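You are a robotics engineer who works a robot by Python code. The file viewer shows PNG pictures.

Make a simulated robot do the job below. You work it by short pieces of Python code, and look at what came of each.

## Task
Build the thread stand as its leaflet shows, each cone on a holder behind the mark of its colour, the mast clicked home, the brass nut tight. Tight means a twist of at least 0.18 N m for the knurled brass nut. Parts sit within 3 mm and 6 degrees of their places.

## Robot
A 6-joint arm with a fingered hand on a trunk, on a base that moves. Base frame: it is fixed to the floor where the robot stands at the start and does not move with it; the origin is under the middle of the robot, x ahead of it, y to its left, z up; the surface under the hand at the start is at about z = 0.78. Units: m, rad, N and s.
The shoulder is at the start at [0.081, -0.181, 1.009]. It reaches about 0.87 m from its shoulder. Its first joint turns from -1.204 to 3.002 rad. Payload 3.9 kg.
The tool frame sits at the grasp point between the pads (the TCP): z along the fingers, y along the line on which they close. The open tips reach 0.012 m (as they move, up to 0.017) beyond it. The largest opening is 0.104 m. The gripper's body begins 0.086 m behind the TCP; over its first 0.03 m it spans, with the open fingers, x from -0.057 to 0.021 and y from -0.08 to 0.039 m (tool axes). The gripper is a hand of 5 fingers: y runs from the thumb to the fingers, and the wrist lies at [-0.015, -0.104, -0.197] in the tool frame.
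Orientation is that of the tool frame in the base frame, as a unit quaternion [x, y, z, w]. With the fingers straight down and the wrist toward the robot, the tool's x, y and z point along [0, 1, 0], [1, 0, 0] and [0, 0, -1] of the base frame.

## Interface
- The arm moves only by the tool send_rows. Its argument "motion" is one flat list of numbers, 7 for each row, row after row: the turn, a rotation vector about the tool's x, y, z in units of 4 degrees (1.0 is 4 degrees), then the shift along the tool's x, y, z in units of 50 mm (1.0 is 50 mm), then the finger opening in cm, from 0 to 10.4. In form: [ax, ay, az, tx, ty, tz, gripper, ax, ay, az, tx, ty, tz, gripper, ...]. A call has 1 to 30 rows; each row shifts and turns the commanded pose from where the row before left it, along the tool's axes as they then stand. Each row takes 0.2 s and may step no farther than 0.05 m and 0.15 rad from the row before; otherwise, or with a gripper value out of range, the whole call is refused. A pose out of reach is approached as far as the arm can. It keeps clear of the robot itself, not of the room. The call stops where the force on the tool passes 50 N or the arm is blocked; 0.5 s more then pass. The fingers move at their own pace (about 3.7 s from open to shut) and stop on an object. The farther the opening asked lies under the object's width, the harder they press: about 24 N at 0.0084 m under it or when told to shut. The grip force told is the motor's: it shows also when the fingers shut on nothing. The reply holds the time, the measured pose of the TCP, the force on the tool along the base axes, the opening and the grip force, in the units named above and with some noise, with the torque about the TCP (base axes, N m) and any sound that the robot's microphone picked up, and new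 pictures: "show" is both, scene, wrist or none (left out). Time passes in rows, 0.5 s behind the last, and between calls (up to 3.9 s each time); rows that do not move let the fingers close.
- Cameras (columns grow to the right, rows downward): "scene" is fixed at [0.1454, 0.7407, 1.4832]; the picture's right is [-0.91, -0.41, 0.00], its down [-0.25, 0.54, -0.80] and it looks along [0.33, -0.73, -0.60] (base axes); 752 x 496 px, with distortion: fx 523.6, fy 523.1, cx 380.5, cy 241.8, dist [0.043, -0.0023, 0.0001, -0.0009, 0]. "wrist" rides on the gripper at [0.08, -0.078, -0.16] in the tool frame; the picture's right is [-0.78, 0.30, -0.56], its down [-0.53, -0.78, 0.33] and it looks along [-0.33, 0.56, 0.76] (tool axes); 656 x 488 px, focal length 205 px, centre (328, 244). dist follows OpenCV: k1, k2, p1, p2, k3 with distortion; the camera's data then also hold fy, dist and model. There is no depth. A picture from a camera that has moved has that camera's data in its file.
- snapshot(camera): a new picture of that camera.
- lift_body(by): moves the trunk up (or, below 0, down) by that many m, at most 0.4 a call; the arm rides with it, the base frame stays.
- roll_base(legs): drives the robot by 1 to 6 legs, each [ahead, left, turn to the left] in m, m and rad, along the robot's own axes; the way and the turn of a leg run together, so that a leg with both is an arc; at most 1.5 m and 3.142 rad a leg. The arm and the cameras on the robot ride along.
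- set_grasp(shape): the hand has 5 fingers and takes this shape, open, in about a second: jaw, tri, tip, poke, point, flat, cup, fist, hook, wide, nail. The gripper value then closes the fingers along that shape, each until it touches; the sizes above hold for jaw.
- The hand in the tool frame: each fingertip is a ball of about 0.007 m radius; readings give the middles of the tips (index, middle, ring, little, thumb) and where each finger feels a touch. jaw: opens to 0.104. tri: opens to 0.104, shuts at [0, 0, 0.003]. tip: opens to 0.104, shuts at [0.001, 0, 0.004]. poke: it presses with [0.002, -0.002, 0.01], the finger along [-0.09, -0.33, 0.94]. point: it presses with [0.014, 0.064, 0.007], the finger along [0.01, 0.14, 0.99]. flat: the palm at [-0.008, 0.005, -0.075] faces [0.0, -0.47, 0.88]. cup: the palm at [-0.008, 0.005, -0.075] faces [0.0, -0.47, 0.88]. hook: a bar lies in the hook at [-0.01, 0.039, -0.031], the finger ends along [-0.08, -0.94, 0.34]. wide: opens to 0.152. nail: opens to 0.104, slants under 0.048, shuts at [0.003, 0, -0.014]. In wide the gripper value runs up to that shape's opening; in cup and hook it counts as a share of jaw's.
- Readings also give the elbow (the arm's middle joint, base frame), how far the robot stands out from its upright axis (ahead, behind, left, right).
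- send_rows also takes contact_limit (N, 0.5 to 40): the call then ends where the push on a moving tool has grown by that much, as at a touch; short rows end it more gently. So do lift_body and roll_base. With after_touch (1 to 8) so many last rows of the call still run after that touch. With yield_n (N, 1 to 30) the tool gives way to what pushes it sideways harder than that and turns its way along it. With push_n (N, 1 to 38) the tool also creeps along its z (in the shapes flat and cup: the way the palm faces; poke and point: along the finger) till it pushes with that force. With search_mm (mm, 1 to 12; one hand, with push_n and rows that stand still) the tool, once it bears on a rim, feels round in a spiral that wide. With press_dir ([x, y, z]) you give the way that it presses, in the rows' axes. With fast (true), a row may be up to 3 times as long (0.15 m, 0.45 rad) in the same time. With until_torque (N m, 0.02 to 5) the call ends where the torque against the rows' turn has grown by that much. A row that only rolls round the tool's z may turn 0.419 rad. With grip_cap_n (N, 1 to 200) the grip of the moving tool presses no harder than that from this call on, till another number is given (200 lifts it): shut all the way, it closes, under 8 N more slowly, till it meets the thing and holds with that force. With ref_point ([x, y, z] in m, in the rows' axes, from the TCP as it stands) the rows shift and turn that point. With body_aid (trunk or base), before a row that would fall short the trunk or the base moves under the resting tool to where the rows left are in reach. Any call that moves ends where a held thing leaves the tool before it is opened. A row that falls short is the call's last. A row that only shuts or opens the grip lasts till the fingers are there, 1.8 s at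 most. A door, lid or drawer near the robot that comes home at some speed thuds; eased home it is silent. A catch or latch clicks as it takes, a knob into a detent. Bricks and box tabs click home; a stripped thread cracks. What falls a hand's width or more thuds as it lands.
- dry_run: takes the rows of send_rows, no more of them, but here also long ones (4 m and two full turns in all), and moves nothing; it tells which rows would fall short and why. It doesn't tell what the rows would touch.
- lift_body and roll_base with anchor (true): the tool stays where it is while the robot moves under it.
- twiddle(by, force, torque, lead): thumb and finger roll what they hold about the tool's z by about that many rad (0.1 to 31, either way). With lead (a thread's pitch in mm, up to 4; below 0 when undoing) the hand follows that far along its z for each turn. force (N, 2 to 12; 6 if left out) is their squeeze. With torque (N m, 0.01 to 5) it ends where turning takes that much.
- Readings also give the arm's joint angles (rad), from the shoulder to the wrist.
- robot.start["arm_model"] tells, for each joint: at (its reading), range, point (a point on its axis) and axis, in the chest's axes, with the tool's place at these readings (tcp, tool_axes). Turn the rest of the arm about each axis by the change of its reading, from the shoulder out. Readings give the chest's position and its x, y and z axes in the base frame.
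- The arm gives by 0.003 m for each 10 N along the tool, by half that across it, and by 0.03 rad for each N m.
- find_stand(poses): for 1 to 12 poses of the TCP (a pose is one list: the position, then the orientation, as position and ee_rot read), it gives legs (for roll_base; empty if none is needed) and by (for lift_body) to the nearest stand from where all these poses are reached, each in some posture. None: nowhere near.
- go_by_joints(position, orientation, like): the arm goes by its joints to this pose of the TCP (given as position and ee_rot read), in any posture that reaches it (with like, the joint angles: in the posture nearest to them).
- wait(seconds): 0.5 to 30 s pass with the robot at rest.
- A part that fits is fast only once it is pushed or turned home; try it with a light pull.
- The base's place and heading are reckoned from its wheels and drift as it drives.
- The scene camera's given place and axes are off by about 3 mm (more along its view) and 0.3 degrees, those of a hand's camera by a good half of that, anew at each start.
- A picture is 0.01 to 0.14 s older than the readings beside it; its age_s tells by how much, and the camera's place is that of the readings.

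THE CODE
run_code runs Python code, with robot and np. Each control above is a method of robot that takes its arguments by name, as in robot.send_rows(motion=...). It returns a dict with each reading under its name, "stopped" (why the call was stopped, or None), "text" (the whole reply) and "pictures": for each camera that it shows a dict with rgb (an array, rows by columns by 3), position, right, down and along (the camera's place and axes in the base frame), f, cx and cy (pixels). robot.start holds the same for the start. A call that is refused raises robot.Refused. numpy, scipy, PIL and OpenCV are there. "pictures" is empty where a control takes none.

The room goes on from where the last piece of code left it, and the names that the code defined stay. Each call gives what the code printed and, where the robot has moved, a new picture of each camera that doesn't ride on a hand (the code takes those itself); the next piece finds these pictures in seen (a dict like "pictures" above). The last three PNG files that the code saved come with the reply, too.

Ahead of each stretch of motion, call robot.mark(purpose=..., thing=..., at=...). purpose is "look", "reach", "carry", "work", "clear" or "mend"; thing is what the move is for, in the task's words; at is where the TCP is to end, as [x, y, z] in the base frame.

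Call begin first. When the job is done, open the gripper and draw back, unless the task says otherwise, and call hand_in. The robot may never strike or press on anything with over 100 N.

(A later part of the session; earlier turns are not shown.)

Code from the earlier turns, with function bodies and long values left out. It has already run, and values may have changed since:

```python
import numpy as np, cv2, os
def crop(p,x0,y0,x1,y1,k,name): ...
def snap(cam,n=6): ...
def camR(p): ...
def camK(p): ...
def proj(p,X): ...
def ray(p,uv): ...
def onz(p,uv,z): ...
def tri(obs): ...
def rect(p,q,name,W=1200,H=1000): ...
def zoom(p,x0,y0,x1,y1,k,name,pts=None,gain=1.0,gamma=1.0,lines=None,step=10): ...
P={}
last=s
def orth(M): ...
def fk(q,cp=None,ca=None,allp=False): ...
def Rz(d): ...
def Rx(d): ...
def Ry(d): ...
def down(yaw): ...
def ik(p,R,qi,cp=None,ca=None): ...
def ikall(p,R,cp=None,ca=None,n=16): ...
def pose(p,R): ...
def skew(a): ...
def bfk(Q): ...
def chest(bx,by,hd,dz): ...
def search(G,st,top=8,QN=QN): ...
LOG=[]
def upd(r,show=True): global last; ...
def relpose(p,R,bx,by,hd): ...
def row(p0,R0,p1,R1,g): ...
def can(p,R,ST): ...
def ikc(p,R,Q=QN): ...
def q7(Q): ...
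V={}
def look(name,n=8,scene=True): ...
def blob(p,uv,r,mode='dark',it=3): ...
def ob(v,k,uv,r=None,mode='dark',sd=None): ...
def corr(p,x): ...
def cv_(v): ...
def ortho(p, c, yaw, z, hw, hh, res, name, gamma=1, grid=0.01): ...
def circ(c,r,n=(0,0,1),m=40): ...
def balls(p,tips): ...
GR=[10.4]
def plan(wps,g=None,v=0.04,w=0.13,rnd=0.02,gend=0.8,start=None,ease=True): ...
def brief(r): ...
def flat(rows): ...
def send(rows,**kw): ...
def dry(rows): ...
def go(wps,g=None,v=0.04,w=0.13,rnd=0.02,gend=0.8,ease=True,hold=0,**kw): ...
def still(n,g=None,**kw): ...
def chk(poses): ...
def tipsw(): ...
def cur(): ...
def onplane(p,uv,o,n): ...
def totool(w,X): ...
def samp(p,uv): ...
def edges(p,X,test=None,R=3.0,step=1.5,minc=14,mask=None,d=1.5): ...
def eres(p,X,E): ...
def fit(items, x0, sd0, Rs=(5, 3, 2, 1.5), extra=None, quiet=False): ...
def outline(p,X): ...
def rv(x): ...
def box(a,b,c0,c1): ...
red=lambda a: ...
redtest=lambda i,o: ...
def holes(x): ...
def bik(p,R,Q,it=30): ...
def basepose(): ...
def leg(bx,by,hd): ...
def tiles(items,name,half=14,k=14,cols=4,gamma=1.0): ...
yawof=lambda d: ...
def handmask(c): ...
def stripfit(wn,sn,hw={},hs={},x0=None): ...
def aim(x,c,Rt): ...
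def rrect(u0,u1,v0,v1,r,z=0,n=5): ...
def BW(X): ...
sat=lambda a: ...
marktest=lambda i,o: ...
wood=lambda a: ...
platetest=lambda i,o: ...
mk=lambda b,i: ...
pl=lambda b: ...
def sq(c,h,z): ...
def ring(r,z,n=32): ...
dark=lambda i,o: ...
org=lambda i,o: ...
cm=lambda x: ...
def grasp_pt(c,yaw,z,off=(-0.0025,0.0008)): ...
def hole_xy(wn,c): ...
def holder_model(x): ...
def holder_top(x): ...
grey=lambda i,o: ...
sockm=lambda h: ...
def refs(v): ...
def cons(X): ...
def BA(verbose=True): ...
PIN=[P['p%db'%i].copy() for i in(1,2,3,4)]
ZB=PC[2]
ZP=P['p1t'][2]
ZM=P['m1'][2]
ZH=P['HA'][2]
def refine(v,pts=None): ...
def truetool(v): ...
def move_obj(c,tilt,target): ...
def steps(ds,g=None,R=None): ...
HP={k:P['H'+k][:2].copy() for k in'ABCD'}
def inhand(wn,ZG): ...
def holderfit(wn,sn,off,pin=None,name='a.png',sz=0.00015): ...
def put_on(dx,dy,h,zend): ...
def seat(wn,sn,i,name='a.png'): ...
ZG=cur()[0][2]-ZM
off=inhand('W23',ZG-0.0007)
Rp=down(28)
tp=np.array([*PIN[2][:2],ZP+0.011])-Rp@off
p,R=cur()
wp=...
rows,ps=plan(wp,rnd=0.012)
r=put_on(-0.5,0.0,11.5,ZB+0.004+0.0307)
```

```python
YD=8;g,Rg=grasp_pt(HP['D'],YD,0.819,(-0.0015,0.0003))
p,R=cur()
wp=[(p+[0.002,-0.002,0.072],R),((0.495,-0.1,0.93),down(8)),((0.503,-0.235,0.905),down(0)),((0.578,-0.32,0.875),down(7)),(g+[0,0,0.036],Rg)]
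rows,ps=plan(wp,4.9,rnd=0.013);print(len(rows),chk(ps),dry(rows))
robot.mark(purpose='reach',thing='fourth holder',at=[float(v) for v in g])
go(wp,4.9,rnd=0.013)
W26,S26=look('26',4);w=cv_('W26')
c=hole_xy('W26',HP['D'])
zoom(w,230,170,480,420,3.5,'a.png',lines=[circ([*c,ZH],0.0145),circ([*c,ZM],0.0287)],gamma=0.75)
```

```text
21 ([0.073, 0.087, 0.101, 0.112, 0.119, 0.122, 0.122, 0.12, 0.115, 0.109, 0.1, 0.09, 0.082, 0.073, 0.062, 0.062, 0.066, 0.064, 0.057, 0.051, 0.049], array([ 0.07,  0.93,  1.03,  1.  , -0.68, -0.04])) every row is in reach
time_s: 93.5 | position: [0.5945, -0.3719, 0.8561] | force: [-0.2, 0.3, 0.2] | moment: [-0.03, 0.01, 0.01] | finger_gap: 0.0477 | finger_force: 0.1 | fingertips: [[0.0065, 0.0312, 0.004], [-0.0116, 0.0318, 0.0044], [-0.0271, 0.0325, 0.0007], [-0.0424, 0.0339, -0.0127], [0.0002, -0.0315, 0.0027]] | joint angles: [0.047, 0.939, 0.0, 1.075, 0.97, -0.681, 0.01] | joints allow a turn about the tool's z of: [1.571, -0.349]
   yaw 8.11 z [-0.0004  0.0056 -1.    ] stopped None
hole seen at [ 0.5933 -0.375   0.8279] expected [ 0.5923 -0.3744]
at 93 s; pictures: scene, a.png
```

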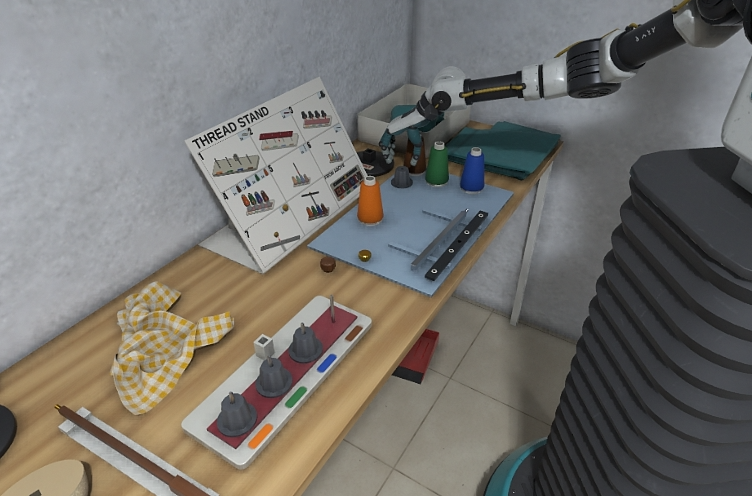

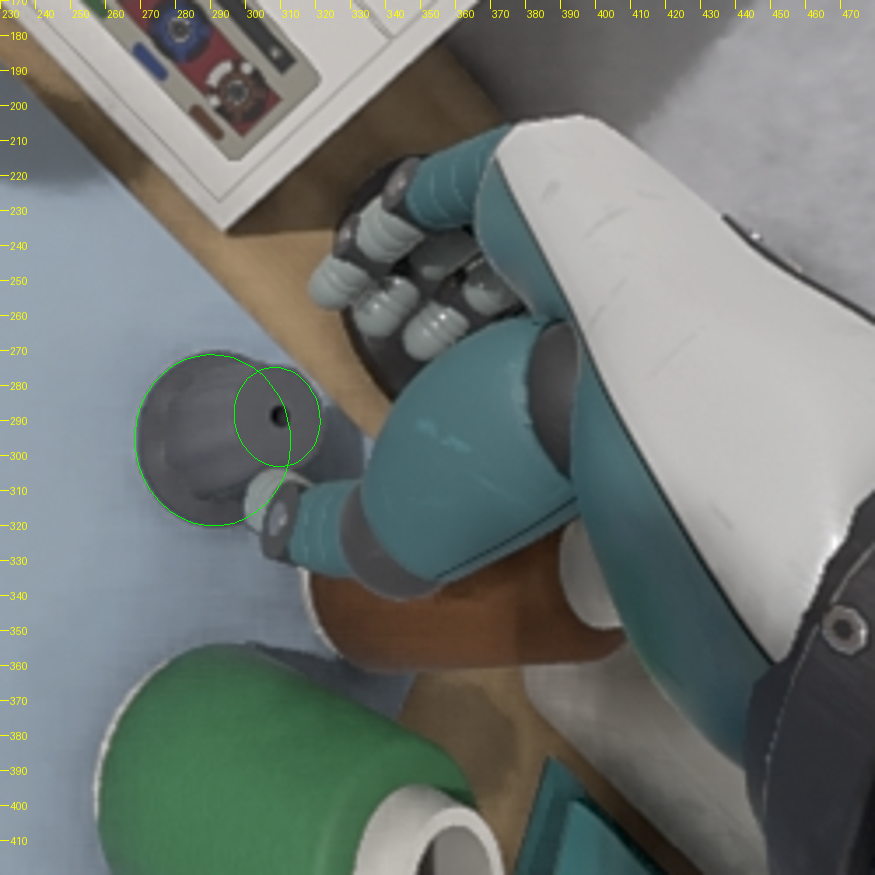

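```python
g,Rg=grasp_pt(c,YD,0.818,(-0.002,0.0003))
r=go([(g+[0,0,0.015],Rg),g],v=0.010,rnd=0.004)
r=still(2,2.0,grip_cap_n=10);ZG=cur()[0][2]-ZM
W27=look('27',4,False);w=cv_('W27')
zoom(w,260,200,400,340,4,'b.png',gamma=0.75)
assert 0.024<r['finger_gap']<0.036
off=inhand('W27',ZG-0.0007)
Rp=down(20);tp=np.array([*PIN[3][:2],ZP+0.011])-Rp@off
p,R=cur()
wp=[(p+[0,0.003,0.03],R),((0.572,-0.32,0.878),down(5)),((0.495,-0.23,0.91),down(-4)),((0.488,-0.1,0.93),down(2)),(tp+[0.0,-0.04,0.012],down(18)),(tp,Rp)]
rows,ps=plan(wp,rnd=0.012);print(len(rows),chk(ps),dry(rows))
robot.mark(purpose='carry',thing='fourth holder',at=[float(tp[0]),float(tp[1]),0.831])
go(wp,rnd=0.012)
W28,S28=look('28',4);refine('W28');x=holderfit('W28','S28',off,PIN[3])
```

```text
time_s: 95.1 | position: [0.5928, -0.3735, 0.8187] | force: [-1.1, 0.3, 1.3] | moment: [0.03, 0.0, -0.02] | finger_gap: 0.0477 | finger_force: 0.1 | fingertips: [[0.0065, 0.0312, 0.004], [-0.0116, 0.0318, 0.0044], [-0.0271, 0.0325, 0.0007], [-0.0424, 0.0339, -0.0127], [0.0002, -0.0315, 0.0027]] | joint angles: [0.154, 0.85, 0.0, 0.901, 0.974, -0.635, -0.152] | joints allow a turn about the tool's z of: [1.396, 0.0]
   yaw 8.19 z [ 0.0017 -0.0041 -1.    ] stopped None
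time_s: 96.1 | position: [0.5933, -0.3733, 0.8162] | force: [-0.4, -0.2, 0.2] | mean force: [0.25, -0.03, -0.05] | moment: [0.0, -0.01, 0.01] | finger_gap: 0.0359 | finger_force: 6.9 | fingertips: [[0.0066, 0.0239, 0.0034], [-0.0111, 0.0244, 0.0028], [-0.0273, 0.0198, 0.0006], [-0.0428, 0.022, -0.0132], [0.0, -0.0224, 0.0025]] | touch: [[0.0043, 0.0193, 0.0048], [-0.0088, 0.0185, 0.0041], -, -, [-0.0015, -0.0174, 0.0034]] | joint angles: [0.159, 0.848, 0.0, 0.895, 0.974, -0.635, -0.155] | joints allow a turn about the tool's z of: [1.396, 0.0]
   yaw 8.11 z [ 0.0017 -0.0041 -1.    ] stopped None
in hand [-0.0034  0.0026  0.0307] [332.7037 277.0891]
18 ([0.045, 0.055, 0.063, 0.067, 0.064, 0.06, 0.066, 0.078, 0.087, 0.096, 0.105, 0.113, 0.118, 0.12, 0.121, 0.12, 0.117, 0.115], array([ 0.45, -0.19,  1.32, -0.34, -1.15,  0.27])) every row is in reach
time_s: 100.8 | position: [0.4994, 0.1635, 0.9068] | force: [0.8, 1.0, -0.1] | moment: [0.03, 0.02, 0.03] | finger_gap: 0.0311 | finger_force: 10.0 | fingertips: [[0.0058, 0.0219, 0.0039], [-0.0106, 0.0227, 0.0025], [-0.0269, 0.0172, 0.001], [-0.0422, 0.019, -0.0129], [0.0006, -0.0218, 0.0031]] | touch: [[0.0046, 0.0178, 0.0045], [-0.0097, 0.0178, 0.0039], -, -, [-0.0012, -0.0163, 0.0035]] | joint angles: [0.442, -0.188, 0.0, 1.346, -0.337, -1.166, 0.262] | joints allow a turn about the tool's z of: [0.0, -1.745]
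   yaw 20.04 z [-0.0011 -0.0016 -1.    ] stopped None
W28 refs 5 left 0.29 fix [-0.0014  0.0002  0.0006 -0.0003 -0.0016 -0.0017]
  edges [(29, 0.13), (17, 0.19)]
holder bottom [0.5017 0.1604 0.8747] tilt [-1.2825 -1.2121] in tool [-0.0046  0.0016  0.0306]
  bottom-pin [-2.4 -0.6  9.7] top-pin [-3.3  0.4] | top by wrist [-3.3  0.4] by scene [-3.1  0.5]
at 101 s; pictures: scene, b.png, a.png
```

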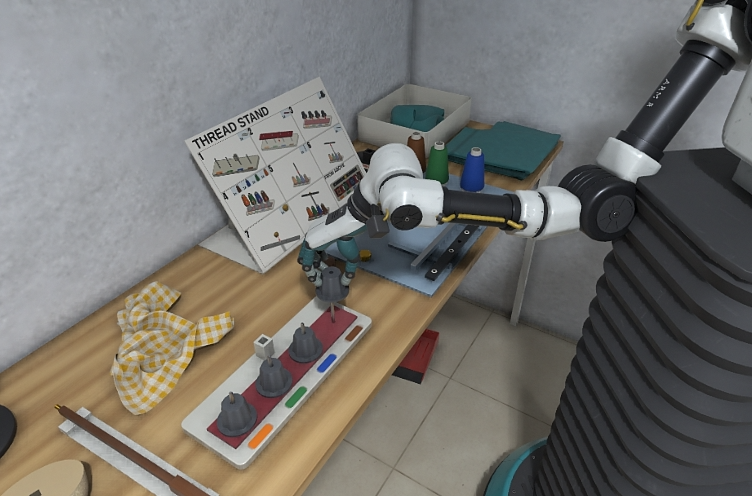

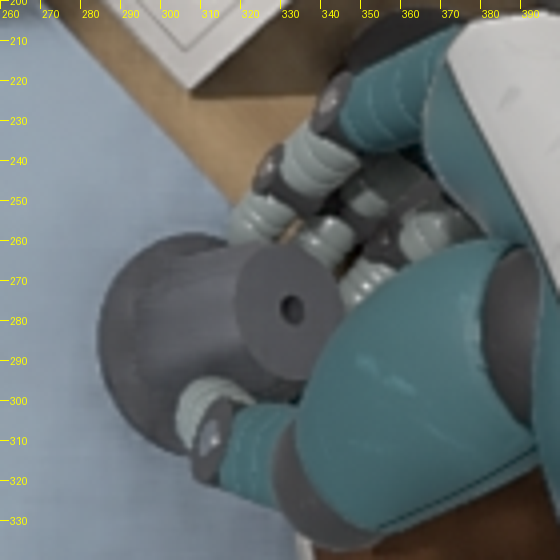

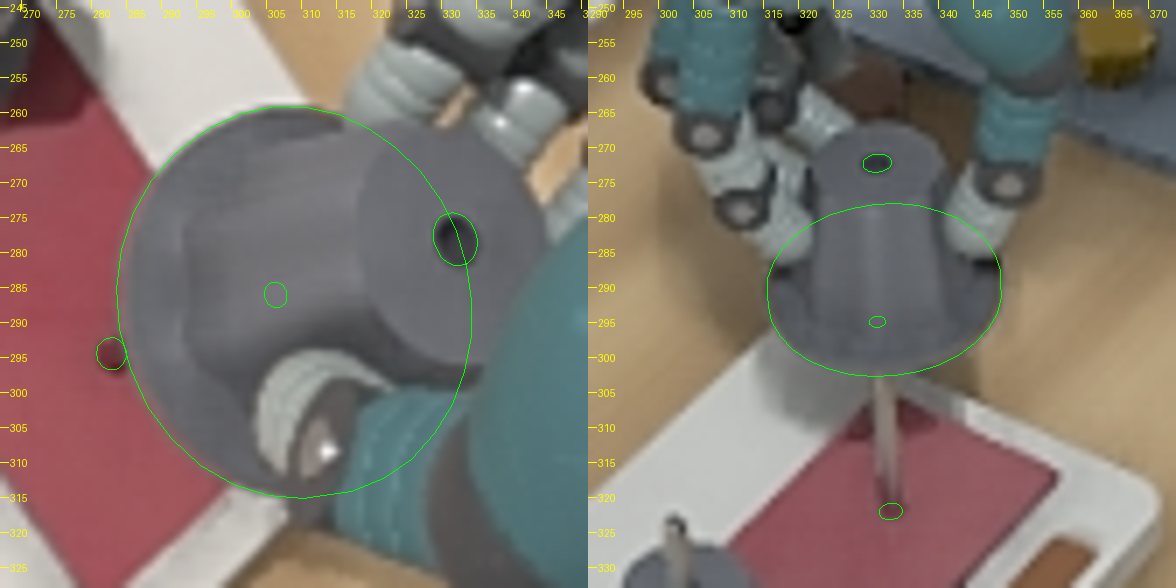

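```python
r=put_on(2.6,0.4,9.7,ZB+0.004+0.0306)
if r['position'][2]<0.833:
    robot.mark(purpose='clear',thing='fourth holder',at=[0.502,0.164,0.90]);still(1,5.0)
W29,S29=look('29',4);refine('W29');seat('W29','S29',3)
sc_=cv_('S29');zoom(sc_,340,110,500,240,7,'b.png',pts=[P[k] for k in('or','gr','bl','br')])
```

```text
time_s: 105.9 | position: [0.5031, 0.162, 0.8311] | force: [-0.4, -0.4, 0.2] | moment: [0.02, 0.0, -0.03] | finger_gap: 0.0313 | finger_force: 10.3 | fingertips: [[0.0058, 0.0219, 0.0039], [-0.0106, 0.0227, 0.0025], [-0.0269, 0.0172, 0.001], [-0.0422, 0.019, -0.0129], [0.0009, -0.0224, 0.0033]] | touch: [[0.0032, 0.0166, 0.0041], [-0.0087, 0.0183, 0.0036], -, -, [-0.0008, -0.0176, 0.0031]] | joint angles: [0.44, -0.157, 0.0, 1.094, -0.354, -0.925, 0.349] | joints allow a turn about the tool's z of: [1.047, -1.396] | stopped in row 22: the force on the tool changed by as much as was asked; the commanded pose now lies on the row's line, as far along as the tool got
   yaw 20.04 z [-0.0023 -0.0033 -1.    ] stopped stopped in row 22: the force on the tool changed by as much as was asked; the commanded pose now lies on the row's line, as far along as the tool got
time_s: 107.1 | position: [0.503, 0.1623, 0.8309] | force: [0.2, 0.5, 0.5] | mean force: [-0.01, -0.13, 0.31] | moment: [-0.01, -0.03, -0.01] | finger_gap: 0.0499 | finger_force: 0.0 | fingertips: [[0.0059, 0.0317, 0.004], [-0.0113, 0.0323, 0.0032], [-0.027, 0.0319, 0.0013], [-0.0416, 0.0342, -0.0122], [-0.0001, -0.0331, 0.0026]] | joint angles: [0.44, -0.159, 0.0, 1.094, -0.354, -0.923, 0.351] | joints allow a turn about the tool's z of: [1.047, -1.396]
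   yaw 20.04 z [-0.0011 -0.0016 -1.    ] stopped None
W29 refs 4 left 0.54 fix [-0.0013 -0.0007  0.0009  0.0032 -0.002  -0.0004]
at 107 s; pictures: scene, a.png, b.png
```

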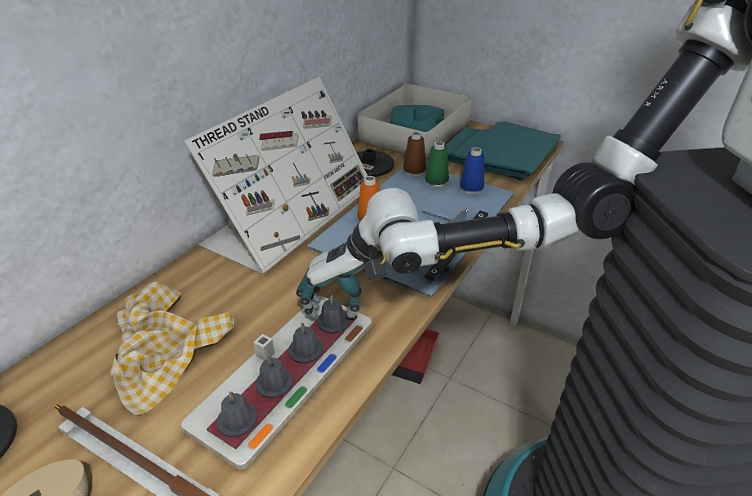

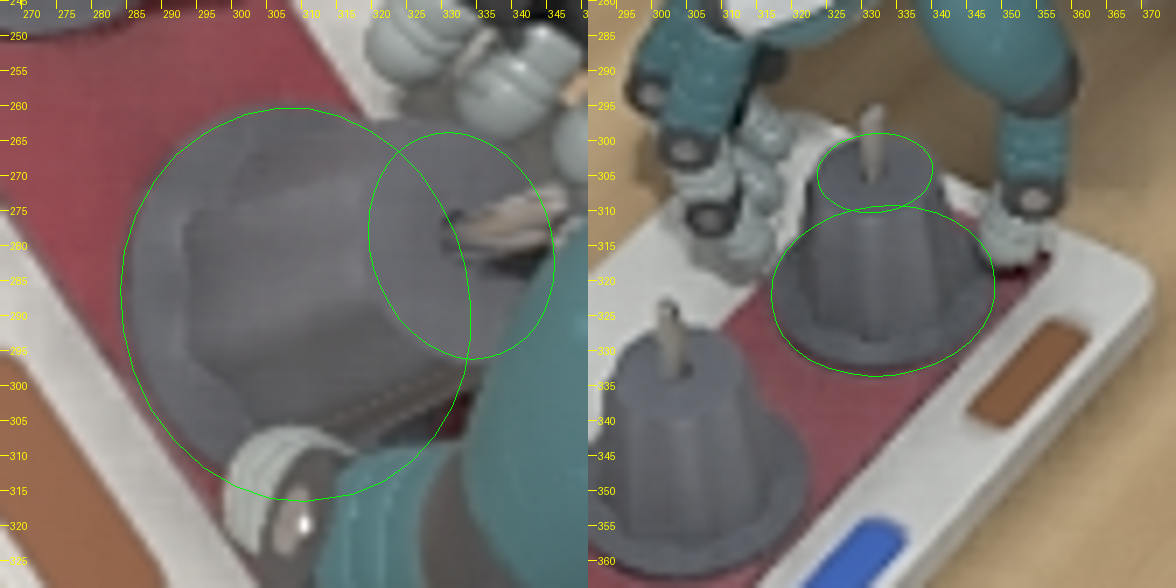

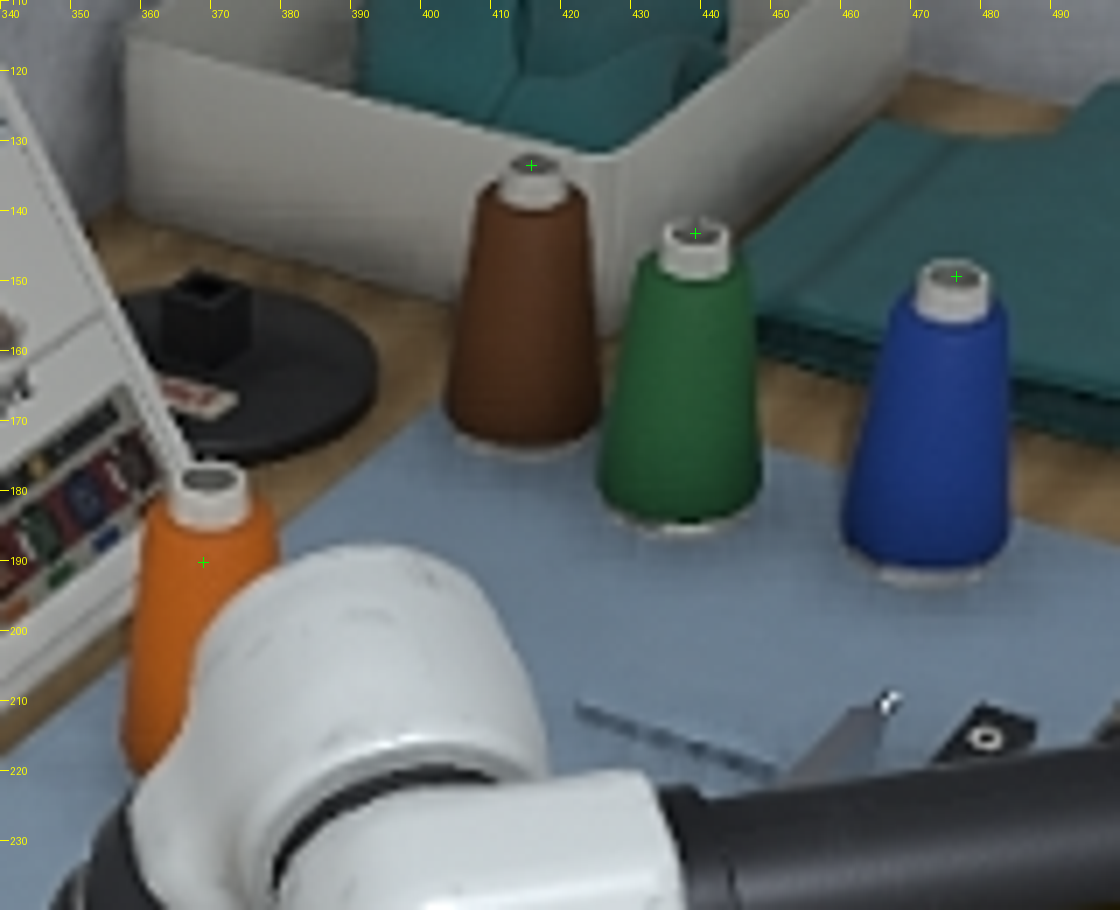

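```python
ZC=P['gr'][2];CH=ZC-ZM
YG=-76;g,Rg=grasp_pt(P['gr'],YG,ZM+0.086,(-0.0025,0.0006))
p,R=cur()
wp=[(p+[0.0,-0.002,0.07],R),((0.495,-0.12,0.925),down(-25)),((0.503,-0.3,0.93),down(-60)),(g+[0,0.012,0.055],Rg),g+[0,0,0.04]]
rows,ps=plan(wp,6.2,rnd=0.010);print(len(rows),chk(ps),dry(rows))
robot.mark(purpose='reach',thing='green cone',at=[float(v) for v in g])
go(wp,6.2,rnd=0.010)
W30,S30=look('30',4)
def cone_xy(wn,c,name='a.png'):
    w=cv_(wn);m=lambda x:ring(x[2],0)+[x[0],x[1],ZC]
    y,E=fit([(w,m,dict(test=lambda i,o:(o.mean(-1)>1.2*i.mean(-1))&(sat(o)<0.15*o.max(-1)),d=1.25))],[c[0],c[1],0.0085],[.003,.003,.0002],Rs=(4,3,2,1.5));print('cone top',y,'expected',c[:2])
    zoom(w,240,190,440,390,4,name,lines=[outline(w,m(y)),circ([y[0],y[1],ZM+0.0107],0.0312)],gamma=0.75);return y[:2]
c=cone_xy('W30',P['gr'])
```

```text
19 ([0.099, 0.109, 0.116, 0.119, 0.12, 0.12, 0.12, 0.117, 0.112, 0.105, 0.098, 0.09, 0.082, 0.074, 0.066, 0.06, 0.056, 0.056, 0.058], array([-0.09,  0.95,  1.4 ,  0.33, -1.52,  1.82])) every row is in reach
time_s: 111.8 | position: [0.5108, -0.4168, 0.911] | force: [-0.5, -0.2, 0.5] | moment: [0.02, -0.04, 0.01] | finger_gap: 0.0609 | finger_force: 0.0 | fingertips: [[0.006, 0.0377, 0.0037], [-0.0107, 0.0379, 0.0041], [-0.0286, 0.0376, 0.0], [-0.0433, 0.0415, -0.0122], [-0.0002, -0.0397, 0.0029]] | joint angles: [-0.138, 0.977, 0.0, 1.454, 0.363, -1.531, 1.862] | joints allow a turn about the tool's z of: [1.047, -0.524]
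   yaw -75.86 z [ 0.0032  0.0064 -1.    ] stopped None
  edges [(35, 0.06)]
cone top [ 0.5108 -0.4202  0.0091] expected [ 0.5114 -0.4181]
at 112 s; pictures: scene, a.png
```

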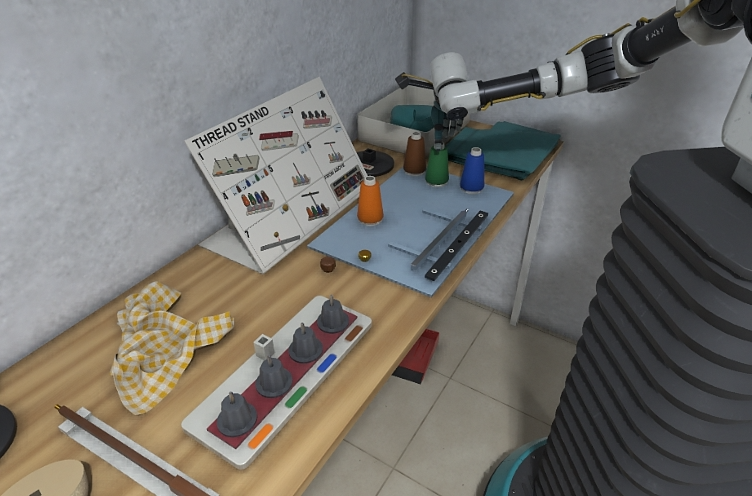

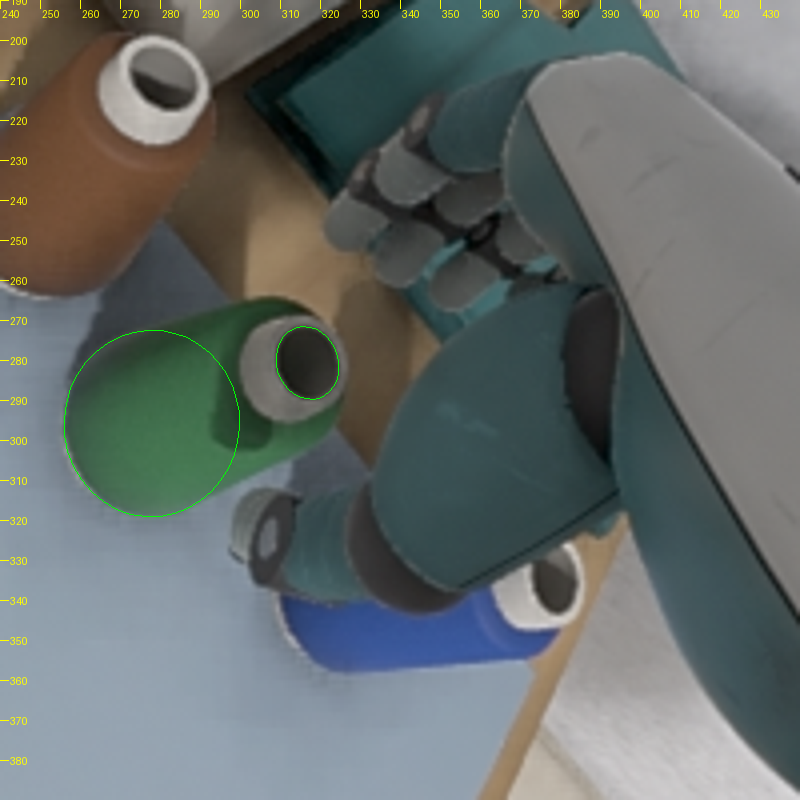

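```python
g,Rg=grasp_pt(c,YG,ZM+0.086,(-0.0025,0.0006))
r=go([(g+[0,0,0.02],Rg),g],v=0.013,rnd=0.004)
r=still(2,3.2,grip_cap_n=10);ZG=cur()[0][2]-ZM
W31=look('31',4,False);zoom(cv_('W31'),240,190,440,390,4,'a.png',gamma=0.75)
ZS=ZB+0.004+0.004
for yw in(35,42,50,58,66):
    Rp=down(yw);tp=np.array([*PIN[1][:2],ZP+0.012+ZG])-Rp@[-0.0025,0.0006,0]
    p,R=cur()
    wp=[(p+[0,0.004,0.03],R),((0.492,-0.25,0.935),down(-45)),((0.495,-0.05,0.96),down(-10)),((0.53,0.15,0.968),down(22)),(tp,Rp),tp-[0,0,ZP+0.012-ZS]]
    rows,ps=plan(wp,rnd=0.012,v=0.045,w=0.14);print(yw,len(rows),chk(ps)[0][-7:],chk(ps)[1],dry(rows))
```

```text
time_s: 113.4 | position: [0.515, -0.4169, 0.8709] | force: [1.3, 0.6, -1.1] | moment: [0.0, 0.02, -0.02] | finger_gap: 0.0609 | finger_force: 0.1 | fingertips: [[0.006, 0.0377, 0.0037], [-0.0107, 0.0379, 0.0041], [-0.0286, 0.0376, 0.0], [-0.0433, 0.0415, -0.0122], [-0.0002, -0.0397, 0.0029]] | joint angles: [-0.023, 0.838, 0.0, 1.278, 0.209, -1.461, 1.777] | joints allow a turn about the tool's z of: [0.873, -1.396]
   yaw -76.45 z [-0.0057 -0.0027 -1.    ] stopped None
time_s: 114.7 | position: [0.5151, -0.4174, 0.8714] | force: [0.8, -0.4, 0.9] | mean force: [0.12, -0.1, 0.17] | moment: [0.0, -0.02, 0.01] | finger_gap: 0.0377 | finger_force: 6.8 | fingertips: [[0.0055, 0.0261, 0.0032], [-0.0113, 0.0287, 0.0036], [-0.0277, 0.0212, 0.0015], [-0.0414, 0.0231, -0.0119], [0.0008, -0.027, 0.0027]] | touch: [[0.0043, 0.0215, 0.0049], [-0.0102, 0.0229, 0.0053], -, -, [-0.0004, -0.0209, 0.004]] | joint angles: [-0.023, 0.838, 0.0, 1.279, 0.209, -1.461, 1.777] | joints allow a turn about the tool's z of: [0.873, -1.396]
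   yaw -76.45 z [-0.0033 -0.0064 -1.    ] stopped None
35 22 [0.12, 0.108, 0.091, 0.066, 0.044, 0.02, -0.015] [ 1.11 -0.27  0.03 -0.42 -0.52  0.44] every row is in reach
42 22 [0.121, 0.109, 0.092, 0.067, 0.045, 0.021, -0.001] [ 1.08 -0.26  0.13 -0.23 -0.58  0.16] every row is in reach
50 22 [0.121, 0.11, 0.092, 0.066, 0.041, 0.012, -0.008] [ 0.95 -0.24  0.43 -0.06 -0.75 -0.14] every row is in reach
58 22 [0.119, 0.107, 0.089, 0.062, 0.033, -0.006, -0.009] [ 1.14 -0.21  0.08  0.14 -0.61 -0.37] would fall short: row 22 (row 22: the arm is stretched; short by 0.005 m and 0.0 rad; the last pose is in reach with the trunk moved by -0.1 m; with body_aid the robot looks for a place from which the rows are in reach)
66 23 [0.113, 0.1, 0.08, 0.051, 0.011, -0.092, -0.018] [ 0.98 -0.19  0.43  0.2  -0.85 -0.54] would fall short: row 22, 23 (row 22: the arm is stretched; short by 0.009 m and 0.0 rad; the last pose is in reach with the trunk moved by -0.15 m; with body_aid the robot looks for a place from which the rows are in reach)
at 115 s; pictures: scene, a.png
```

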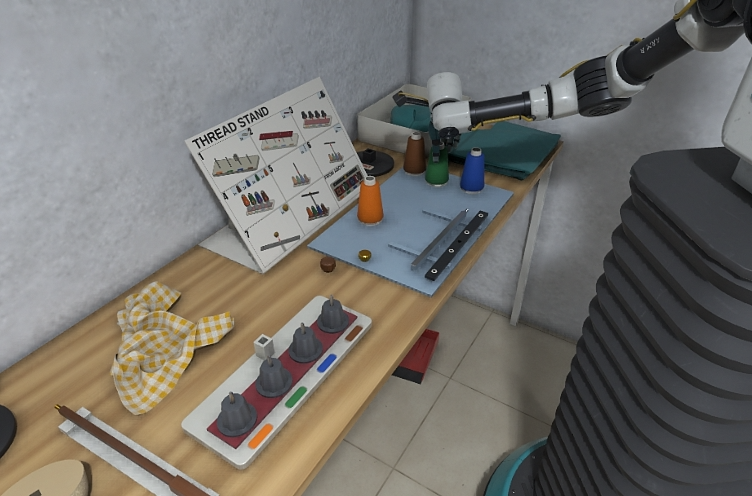

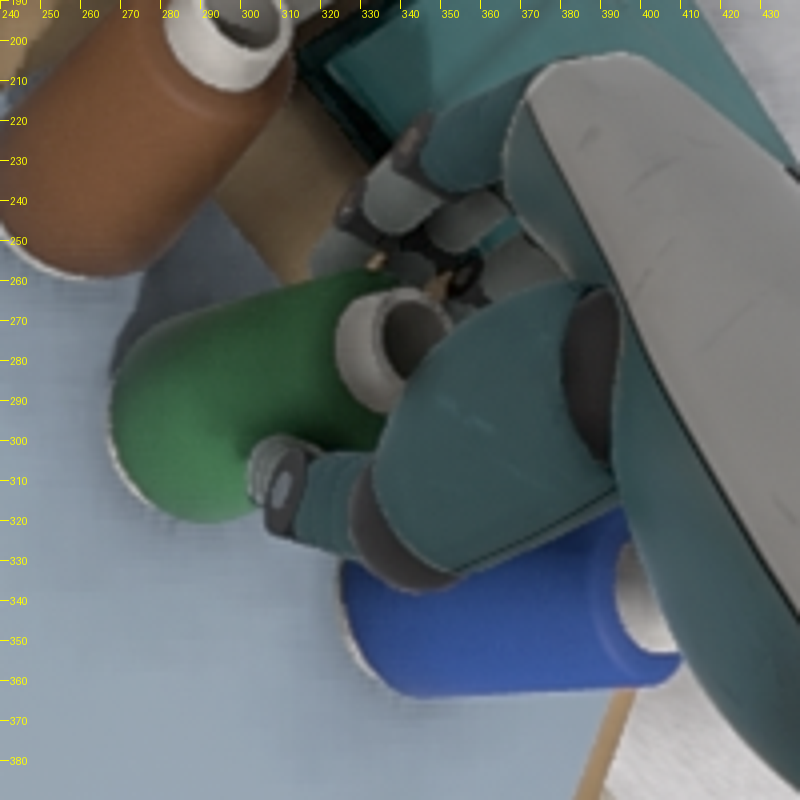

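```python
CM=np.r_[ring(0.0310,0.0107),ring(0.0204,0.0977)]
def cone_model(x): return x[:3]+CM@rv([x[3],x[4],0]).T
def cone_top(x): return x[:3]+rv([x[3],x[4],0])@[0,0,CH]
COL={'gr':lambda a:(a[...,1]>1.25*a[...,0])&(a[...,1]>1.2*a[...,2]),'bl':lambda a:(a[...,2]>1.5*a[...,0])&(a[...,2]>1.4*a[...,1]),
'or':lambda a:(a[...,0]>2*a[...,2])&(a[...,0]>1.45*a[...,1])&(a[...,1]>1.2*a[...,2]),'br':lambda a:(a[...,0]>1.33*a[...,1])&(a[...,1]>1.1*a[...,2])}
def conefit(wn,sn,k,ZG,pin,name='a.png',x0=None):
    w=cv_(wn);sc=cv_(sn);tc,R=truetool(wn)
    if x0 is None: x0=np.r_[tc+R@[-0.0025,0.0006,ZG],0,0]
    tp=tc+np.array(w['last']['fingertips'])@R.T
    def fm(p,r):
        uv=proj(p,np.r_[tp,tp-0.015*R[:,2]]);return lambda c:np.linalg.norm(uv-c,axis=1).min()>r
    fw=fm(w,13);t=lambda i,o:COL[k](i)&~COL[k](o)
    x,E=fit([(w,cone_model,dict(test=t,mask=lambda c:fw(c) and c[0]<322,step=2,d=2)),(sc,cone_model,dict(test=t,mask=fm(sc,8),step=2,d=2))],x0,[.006,.006,0.001]+[.08]*2,Rs=(8,5,3,2,1.5))
    print('cone tilt',np.degrees(x[3:5]),'in tool',(x[:3]-tc)@R,'bottom-pin',np.round((x[:3]-[*pin[:2],ZP])*1e3,1),'top-pin',np.round((cone_top(x)[:2]-pin[:2])*1e3,1))
    tiles([(p,proj(p,x[:3]+[0,0,0.045])[0],[circ(cone_top(x),0.009),outline(p,cone_model(x))]) for p in(w,sc)],name,half=55,k=6,gamma=0.75)
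    return x
Rp=down(41);tp=np.array([*PIN[1][:2],ZP+0.014+ZG])-Rp@[-0.0035,0.0006,0]
robot.mark(purpose='carry',thing='green cone',at=[float(tp[0]),float(tp[1]),float(ZS+ZG)])
p,R=cur();GR[0]=2.6
wp=[(p+[0,0.004,0.03],R),((0.492,-0.25,0.935),down(-45)),((0.495,-0.05,0.962),down(-10)),((0.53,0.15,0.972),down(22)),(tp,Rp)]
go(wp,2.6,rnd=0.012)
W32,S32=look('32',4);refine('W32');x=conefit('W32','S32','gr',ZG,PIN[1])
```

```text
time_s: 120.2 | position: [0.5192, 0.3216, 0.9634] | force: [0.3, 0.5, -0.6] | moment: [-0.01, 0.02, 0.04] | finger_gap: 0.0375 | finger_force: 10.5 | fingertips: [[0.007, 0.0254, 0.0036], [-0.0124, 0.0277, 0.0037], [-0.0277, 0.0212, 0.0015], [-0.0414, 0.0231, -0.0119], [0.0, -0.0274, 0.0035]] | touch: [[0.005, 0.022, 0.0043], [-0.0092, 0.0232, 0.0052], -, -, [-0.0004, -0.0212, 0.0041]] | joint angles: [0.878, -0.295, 0.0, 0.773, -0.229, -1.021, 0.063] | joints allow a turn about the tool's z of: [0.175, -0.698]
   yaw 40.82 z [ 0.0027  0.001  -1.    ] stopped None
W32 refs 4 left 0.15 fix [-0.0002 -0.0004  0.0006  0.0017  0.0001  0.0007]
  edges [(53, 0.62), (56, 0.17)]
cone tilt [ 0.3785 -0.8111] in tool [-0.0034  0.0005  0.0843] bottom-pin [-2.1  0.7 13.7] top-pin [-3.7 -0.1]
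at 120 s; pictures: scene, a.png
```

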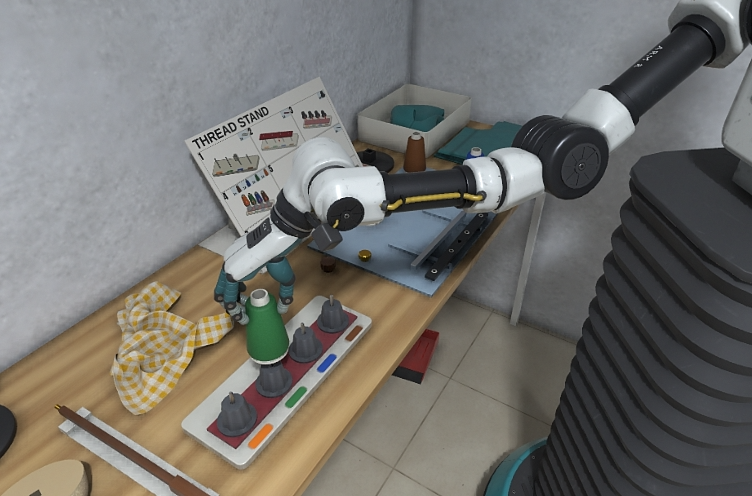

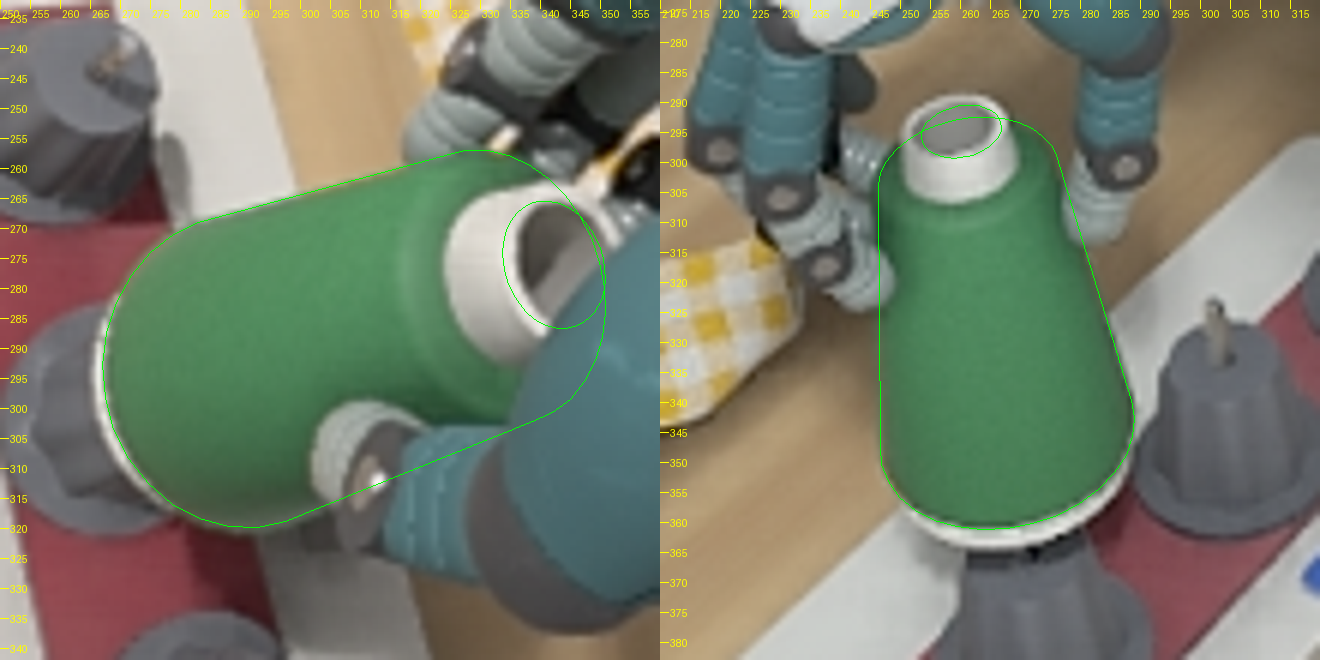

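```python
def put_cone(dx,dy,zend):
    tot=(cur()[0][2]-zend)*1e3-6;k=int(np.ceil(tot/5));ds=[(dx/3*(i<3),dy/3*(i<3),-tot/k) for i in range(k)]+[(0,0,-2)]*5
    rows=steps(ds);print(dry(rows));return send(rows,contact_limit=3)
r=put_cone(2.0,-0.3,ZS+0.085)
W33,S33=look('33',4);refine('W33');x=conefit('W33','S33','gr',ZG-0.001,PIN[1]);print(x[2]-ZB,last['trunk travel left (down, up)'])
```

```text
every row is in reach
time_s: 124.7 | position: [0.5213, 0.3219, 0.8875] | force: [0.0, 0.1, 0.9] | moment: [0.01, -0.04, 0.01] | finger_gap: 0.0385 | finger_force: 9.8 | fingertips: [[0.0061, 0.0242, 0.0034], [-0.0109, 0.0282, 0.0037], [-0.0277, 0.0212, 0.0015], [-0.0414, 0.0231, -0.0119], [-0.0006, -0.0266, 0.0033]] | touch: [[0.0043, 0.0209, 0.0048], [-0.0105, 0.0232, 0.005], -, -, [-0.001, -0.0218, 0.0031]] | joint angles: [0.983, -0.262, 0.0, 0.311, -0.251, -0.667, 0.161] | joints allow a turn about the tool's z of: [0.175, -0.175] | stopped in row 19: the force on the tool changed by as much as was asked; the commanded pose now lies on the row's line, as far along as the tool got
   yaw 40.82 z [ 0.0027  0.001  -1.    ] stopped stopped in row 19: the force on the tool changed by as much as was asked; the commanded pose now lies on the row's line, as far along as the tool got
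W33 refs 3 left 0.40 fix [-0.0008  0.0001  0.0012  0.001  -0.0007  0.0004]
  edges [(55, 0.33), (52, 0.26)]
cone tilt [ 0.4352 -0.4162] in tool [-0.0045  0.0011  0.0823] bottom-pin [  0.8   0.3 -61.3] top-pin [-0.  -0.5]
0.008791924233158999 [-0.442, 0.015]
at 125 s; pictures: scene, a.png
```

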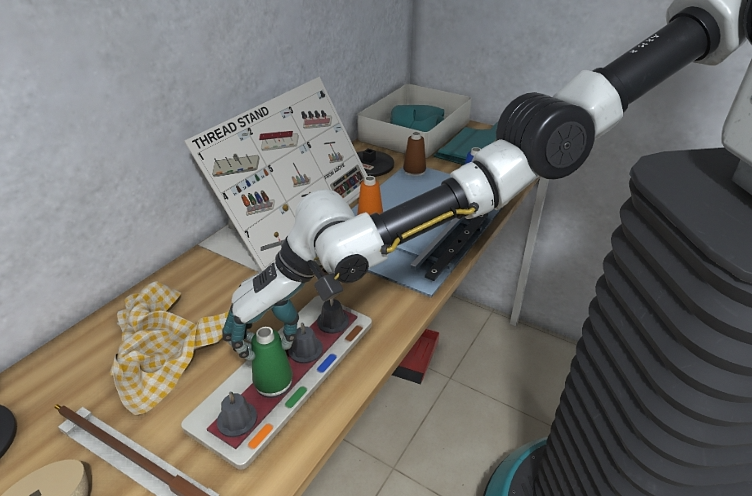

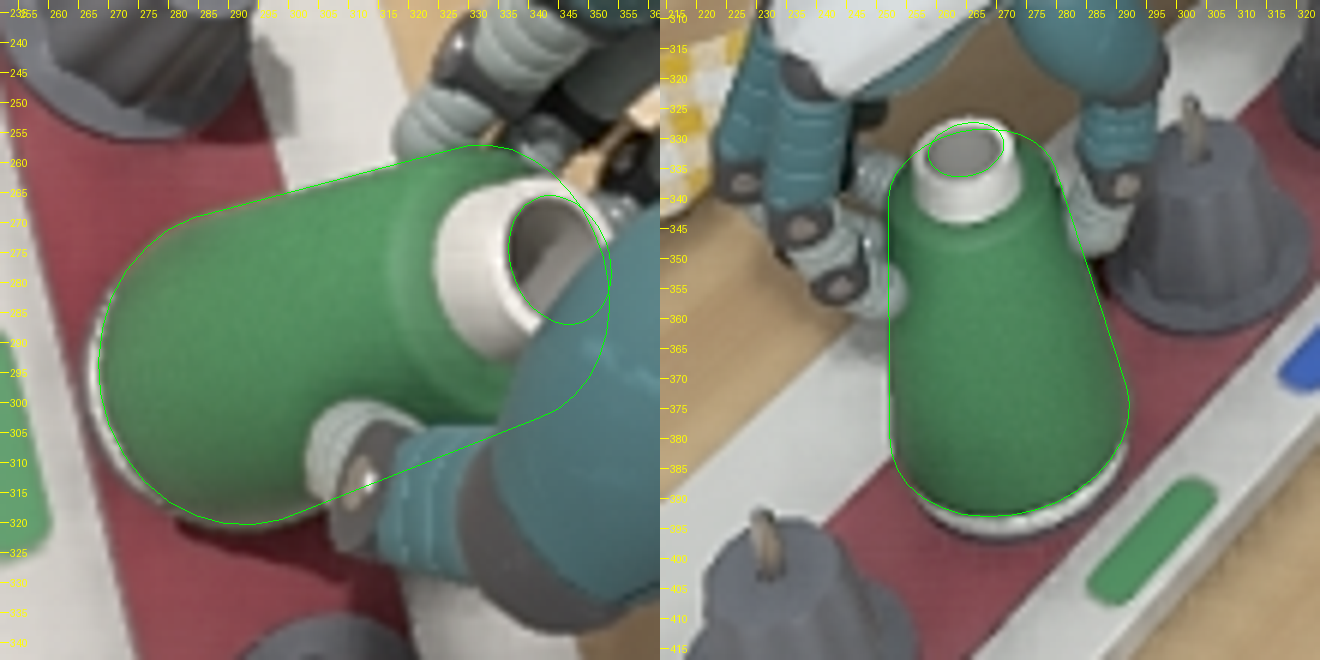

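```python
robot.mark(purpose='clear',thing='green cone',at=[0.521,0.322,0.955]);still(1,6.0)
YL=-88;g,Rg=grasp_pt(P['bl'],YL,ZM+0.086,(-0.0025,0.0006))
p,R=cur()
wp=[(p+[0.0,0,0.068],R),((0.525,0.14,0.96),down(18)),((0.485,-0.12,0.935),down(-35)),((0.455,-0.3,0.928),down(-75)),(g+[0.006,0.012,0.052],Rg),g+[0,0,0.037]]
rows,ps=plan(wp,6.2,rnd=0.010);print(len(rows),chk(ps),dry(rows))
robot.mark(purpose='reach',thing='blue cone',at=[float(v) for v in g])
go(wp,6.2,rnd=0.010)
W34=look('34',4,False);c=cone_xy('W34',P['bl'])
```

```text
time_s: 126.0 | position: [0.5208, 0.3224, 0.8874] | force: [-0.8, 0.5, 0.2] | mean force: [0.38, 0.17, -0.05] | moment: [0.01, 0.01, -0.03] | finger_gap: 0.0593 | finger_force: 0.1 | fingertips: [[0.0059, 0.036, 0.0046], [-0.0104, 0.0375, 0.0047], [-0.0275, 0.0387, 0.0006], [-0.0435, 0.0392, -0.0118], [0.0002, -0.0381, 0.0033]] | joint angles: [0.984, -0.262, 0.0, 0.307, -0.241, -0.665, 0.145] | joints allow a turn about the tool's z of: [0.175, -0.175]
   yaw 41.33 z [ 0.0008  0.0018 -1.    ] stopped None
25 ([0.032, 0.054, 0.075, 0.096, 0.11, 0.119, 0.124, 0.124, 0.124, 0.122, 0.121, 0.119, 0.115, 0.111, 0.105, 0.098, 0.09, 0.081, 0.072, 0.062, 0.049, 0.031, -0.01, -0.034, -0.034], array([-1.03,  1.72,  1.81,  1.  , -1.14,  2.78])) would fall short: row 23, 24 (row 23: the arm can't take that pose from this posture; short by 0.023 m and 0.052 rad; no clear posture reaches the last pose from here; it does with the base 0.0 m ahead and 0.1 to the left; it does with the tool turned by [-0.175, -0.192, 0.0] rad about the base axes; with body_aid the robot looks for a place from which the rows are in reach)
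Traceback (most recent call last):
  File "code64", line 8, in <module>
    go(wp,6.2,rnd=0.010)
    ~~^^^^^^^^^^^^^^^^^^
  File "code18", line 37, in go
    if 'row ' in t and 'would fall short: row' in t: raise RuntimeError(t)
                                                     ^^^^^^^^^^^^^^^^^^^^^
RuntimeError: would fall short: row 23, 24 (row 23: the arm can't take that pose from this posture; short by 0.023 m and 0.052 rad; no clear posture reaches the last pose from here; it does with the base 0.0 m ahead and 0.1 to the left; it does with the tool turned by [-0.175, -0.192, 0.0] rad about the base axes; with body_aid the robot looks for a place from which the rows are in reach)
at 126 s; pictures: scene
```

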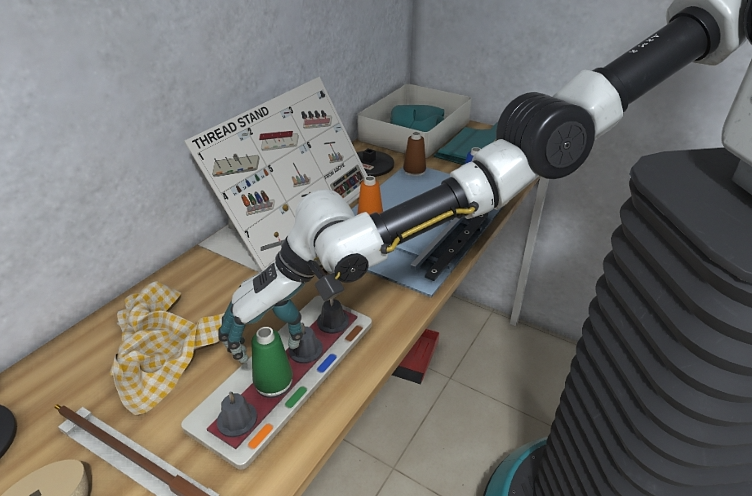

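```python
for YL in(-85,-95,-105):
    g,Rg=grasp_pt(P['bl'],YL,ZM+0.084,(-0.0025,0.0006));p,R=cur();ex=Rg[:,0]
    wp=[(p+[0.0,0,0.068],R),((0.525,0.14,0.96),down(18)),((0.49,-0.12,0.935),down(-35)),((0.492,-0.3,0.905),down(-78)),(g+0.075*ex+[0,0,0.018],Rg),g+[0,0,0.010]]
    rows,ps=plan(wp,6.8,rnd=0.010);print(YL,len(rows),chk(ps)[0][-8:],chk(ps)[1],dry(rows))
```

```text
-85 26 [0.086, 0.081, 0.074, 0.068, 0.062, 0.05, 0.038, 0.032] [-0.58  1.15  1.7   0.56 -1.47  2.34] every row is in reach
-95 27 [0.083, 0.078, 0.071, 0.066, 0.061, 0.054, 0.046, 0.042] [-0.43  1.06  1.63  0.56 -1.61  2.36] every row is in reach
-105 27 [0.082, 0.076, 0.069, 0.063, 0.057, 0.055, 0.05, 0.048] [-0.31  1.    1.55  0.57 -1.73  2.41] every row is in reach
at 126 s; pictures: scene
```

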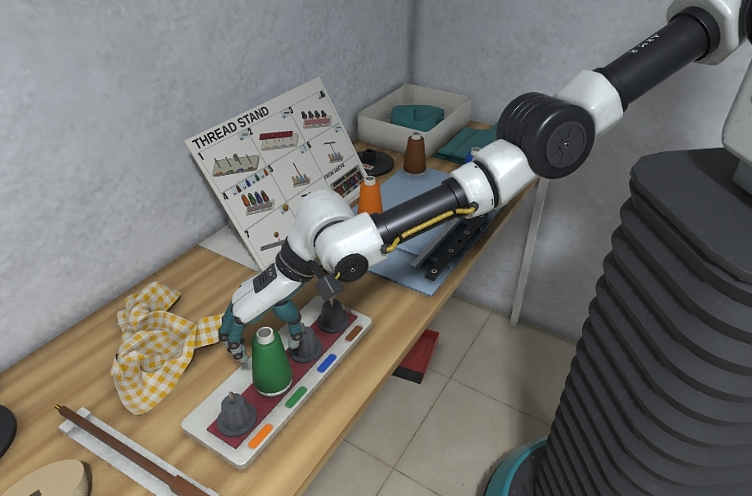

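```python
YL=-97;g,Rg=grasp_pt(P['bl'],YL,ZM+0.085,(-0.0025,0.0006));p,R=cur();ex=Rg[:,0]
wp=[(p+[0.0,0,0.068],R),((0.525,0.14,0.96),down(13)),((0.492,-0.12,0.935),down(-40)),(g+0.088*ex+[0,0,0.03],Rg)]
rows,ps=plan(wp,6.8,rnd=0.010,v=0.042,w=0.14);GR[0]=6.8
rows2,ps2=plan([g+[0,0,0.011]],6.8,v=0.022,start=ps[-1]);rows+=rows2;t=dry(rows);print(len(rows),chk(ps+ps2),t);assert 'every' in t and len(rows)<=30
send(rows)
W34=look('34',4,False);c=cone_xy('W34',P['bl'])
```

```text
30 ([0.033, 0.055, 0.077, 0.098, 0.111, 0.119, 0.123, 0.124, 0.124, 0.123, 0.122, 0.12, 0.116, 0.111, 0.104, 0.097, 0.089, 0.082, 0.075, 0.069, 0.064, 0.06, 0.058, 0.058, 0.058, 0.055, 0.052, 0.047, 0.043, 0.042], array([-0.41,  1.06,  1.62,  0.57, -1.64,  2.37])) every row is in reach
time_s: 133.1 | position: [0.416, -0.4252, 0.8832] | force: [0.1, 0.3, -0.1] | moment: [-0.02, -0.02, 0.04] | finger_gap: 0.0673 | finger_force: 0.1 | fingertips: [[0.0063, 0.0412, 0.0039], [-0.0111, 0.0421, 0.0044], [-0.0281, 0.041, 0.0013], [-0.0416, 0.0422, -0.0114], [-0.0001, -0.0425, 0.003]] | joint angles: [-0.457, 1.098, 0.0, 1.67, 0.604, -1.644, 2.428] | joints allow a turn about the tool's z of: [0.873, -0.175]
   yaw -97.11 z [ 0.0016 -0.0061 -1.    ] stopped None
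  edges [(39, 0.07)]
cone top [ 0.4172 -0.4272  0.0091] expected [ 0.4168 -0.4239]
at 133 s; pictures: scene, a.png
```

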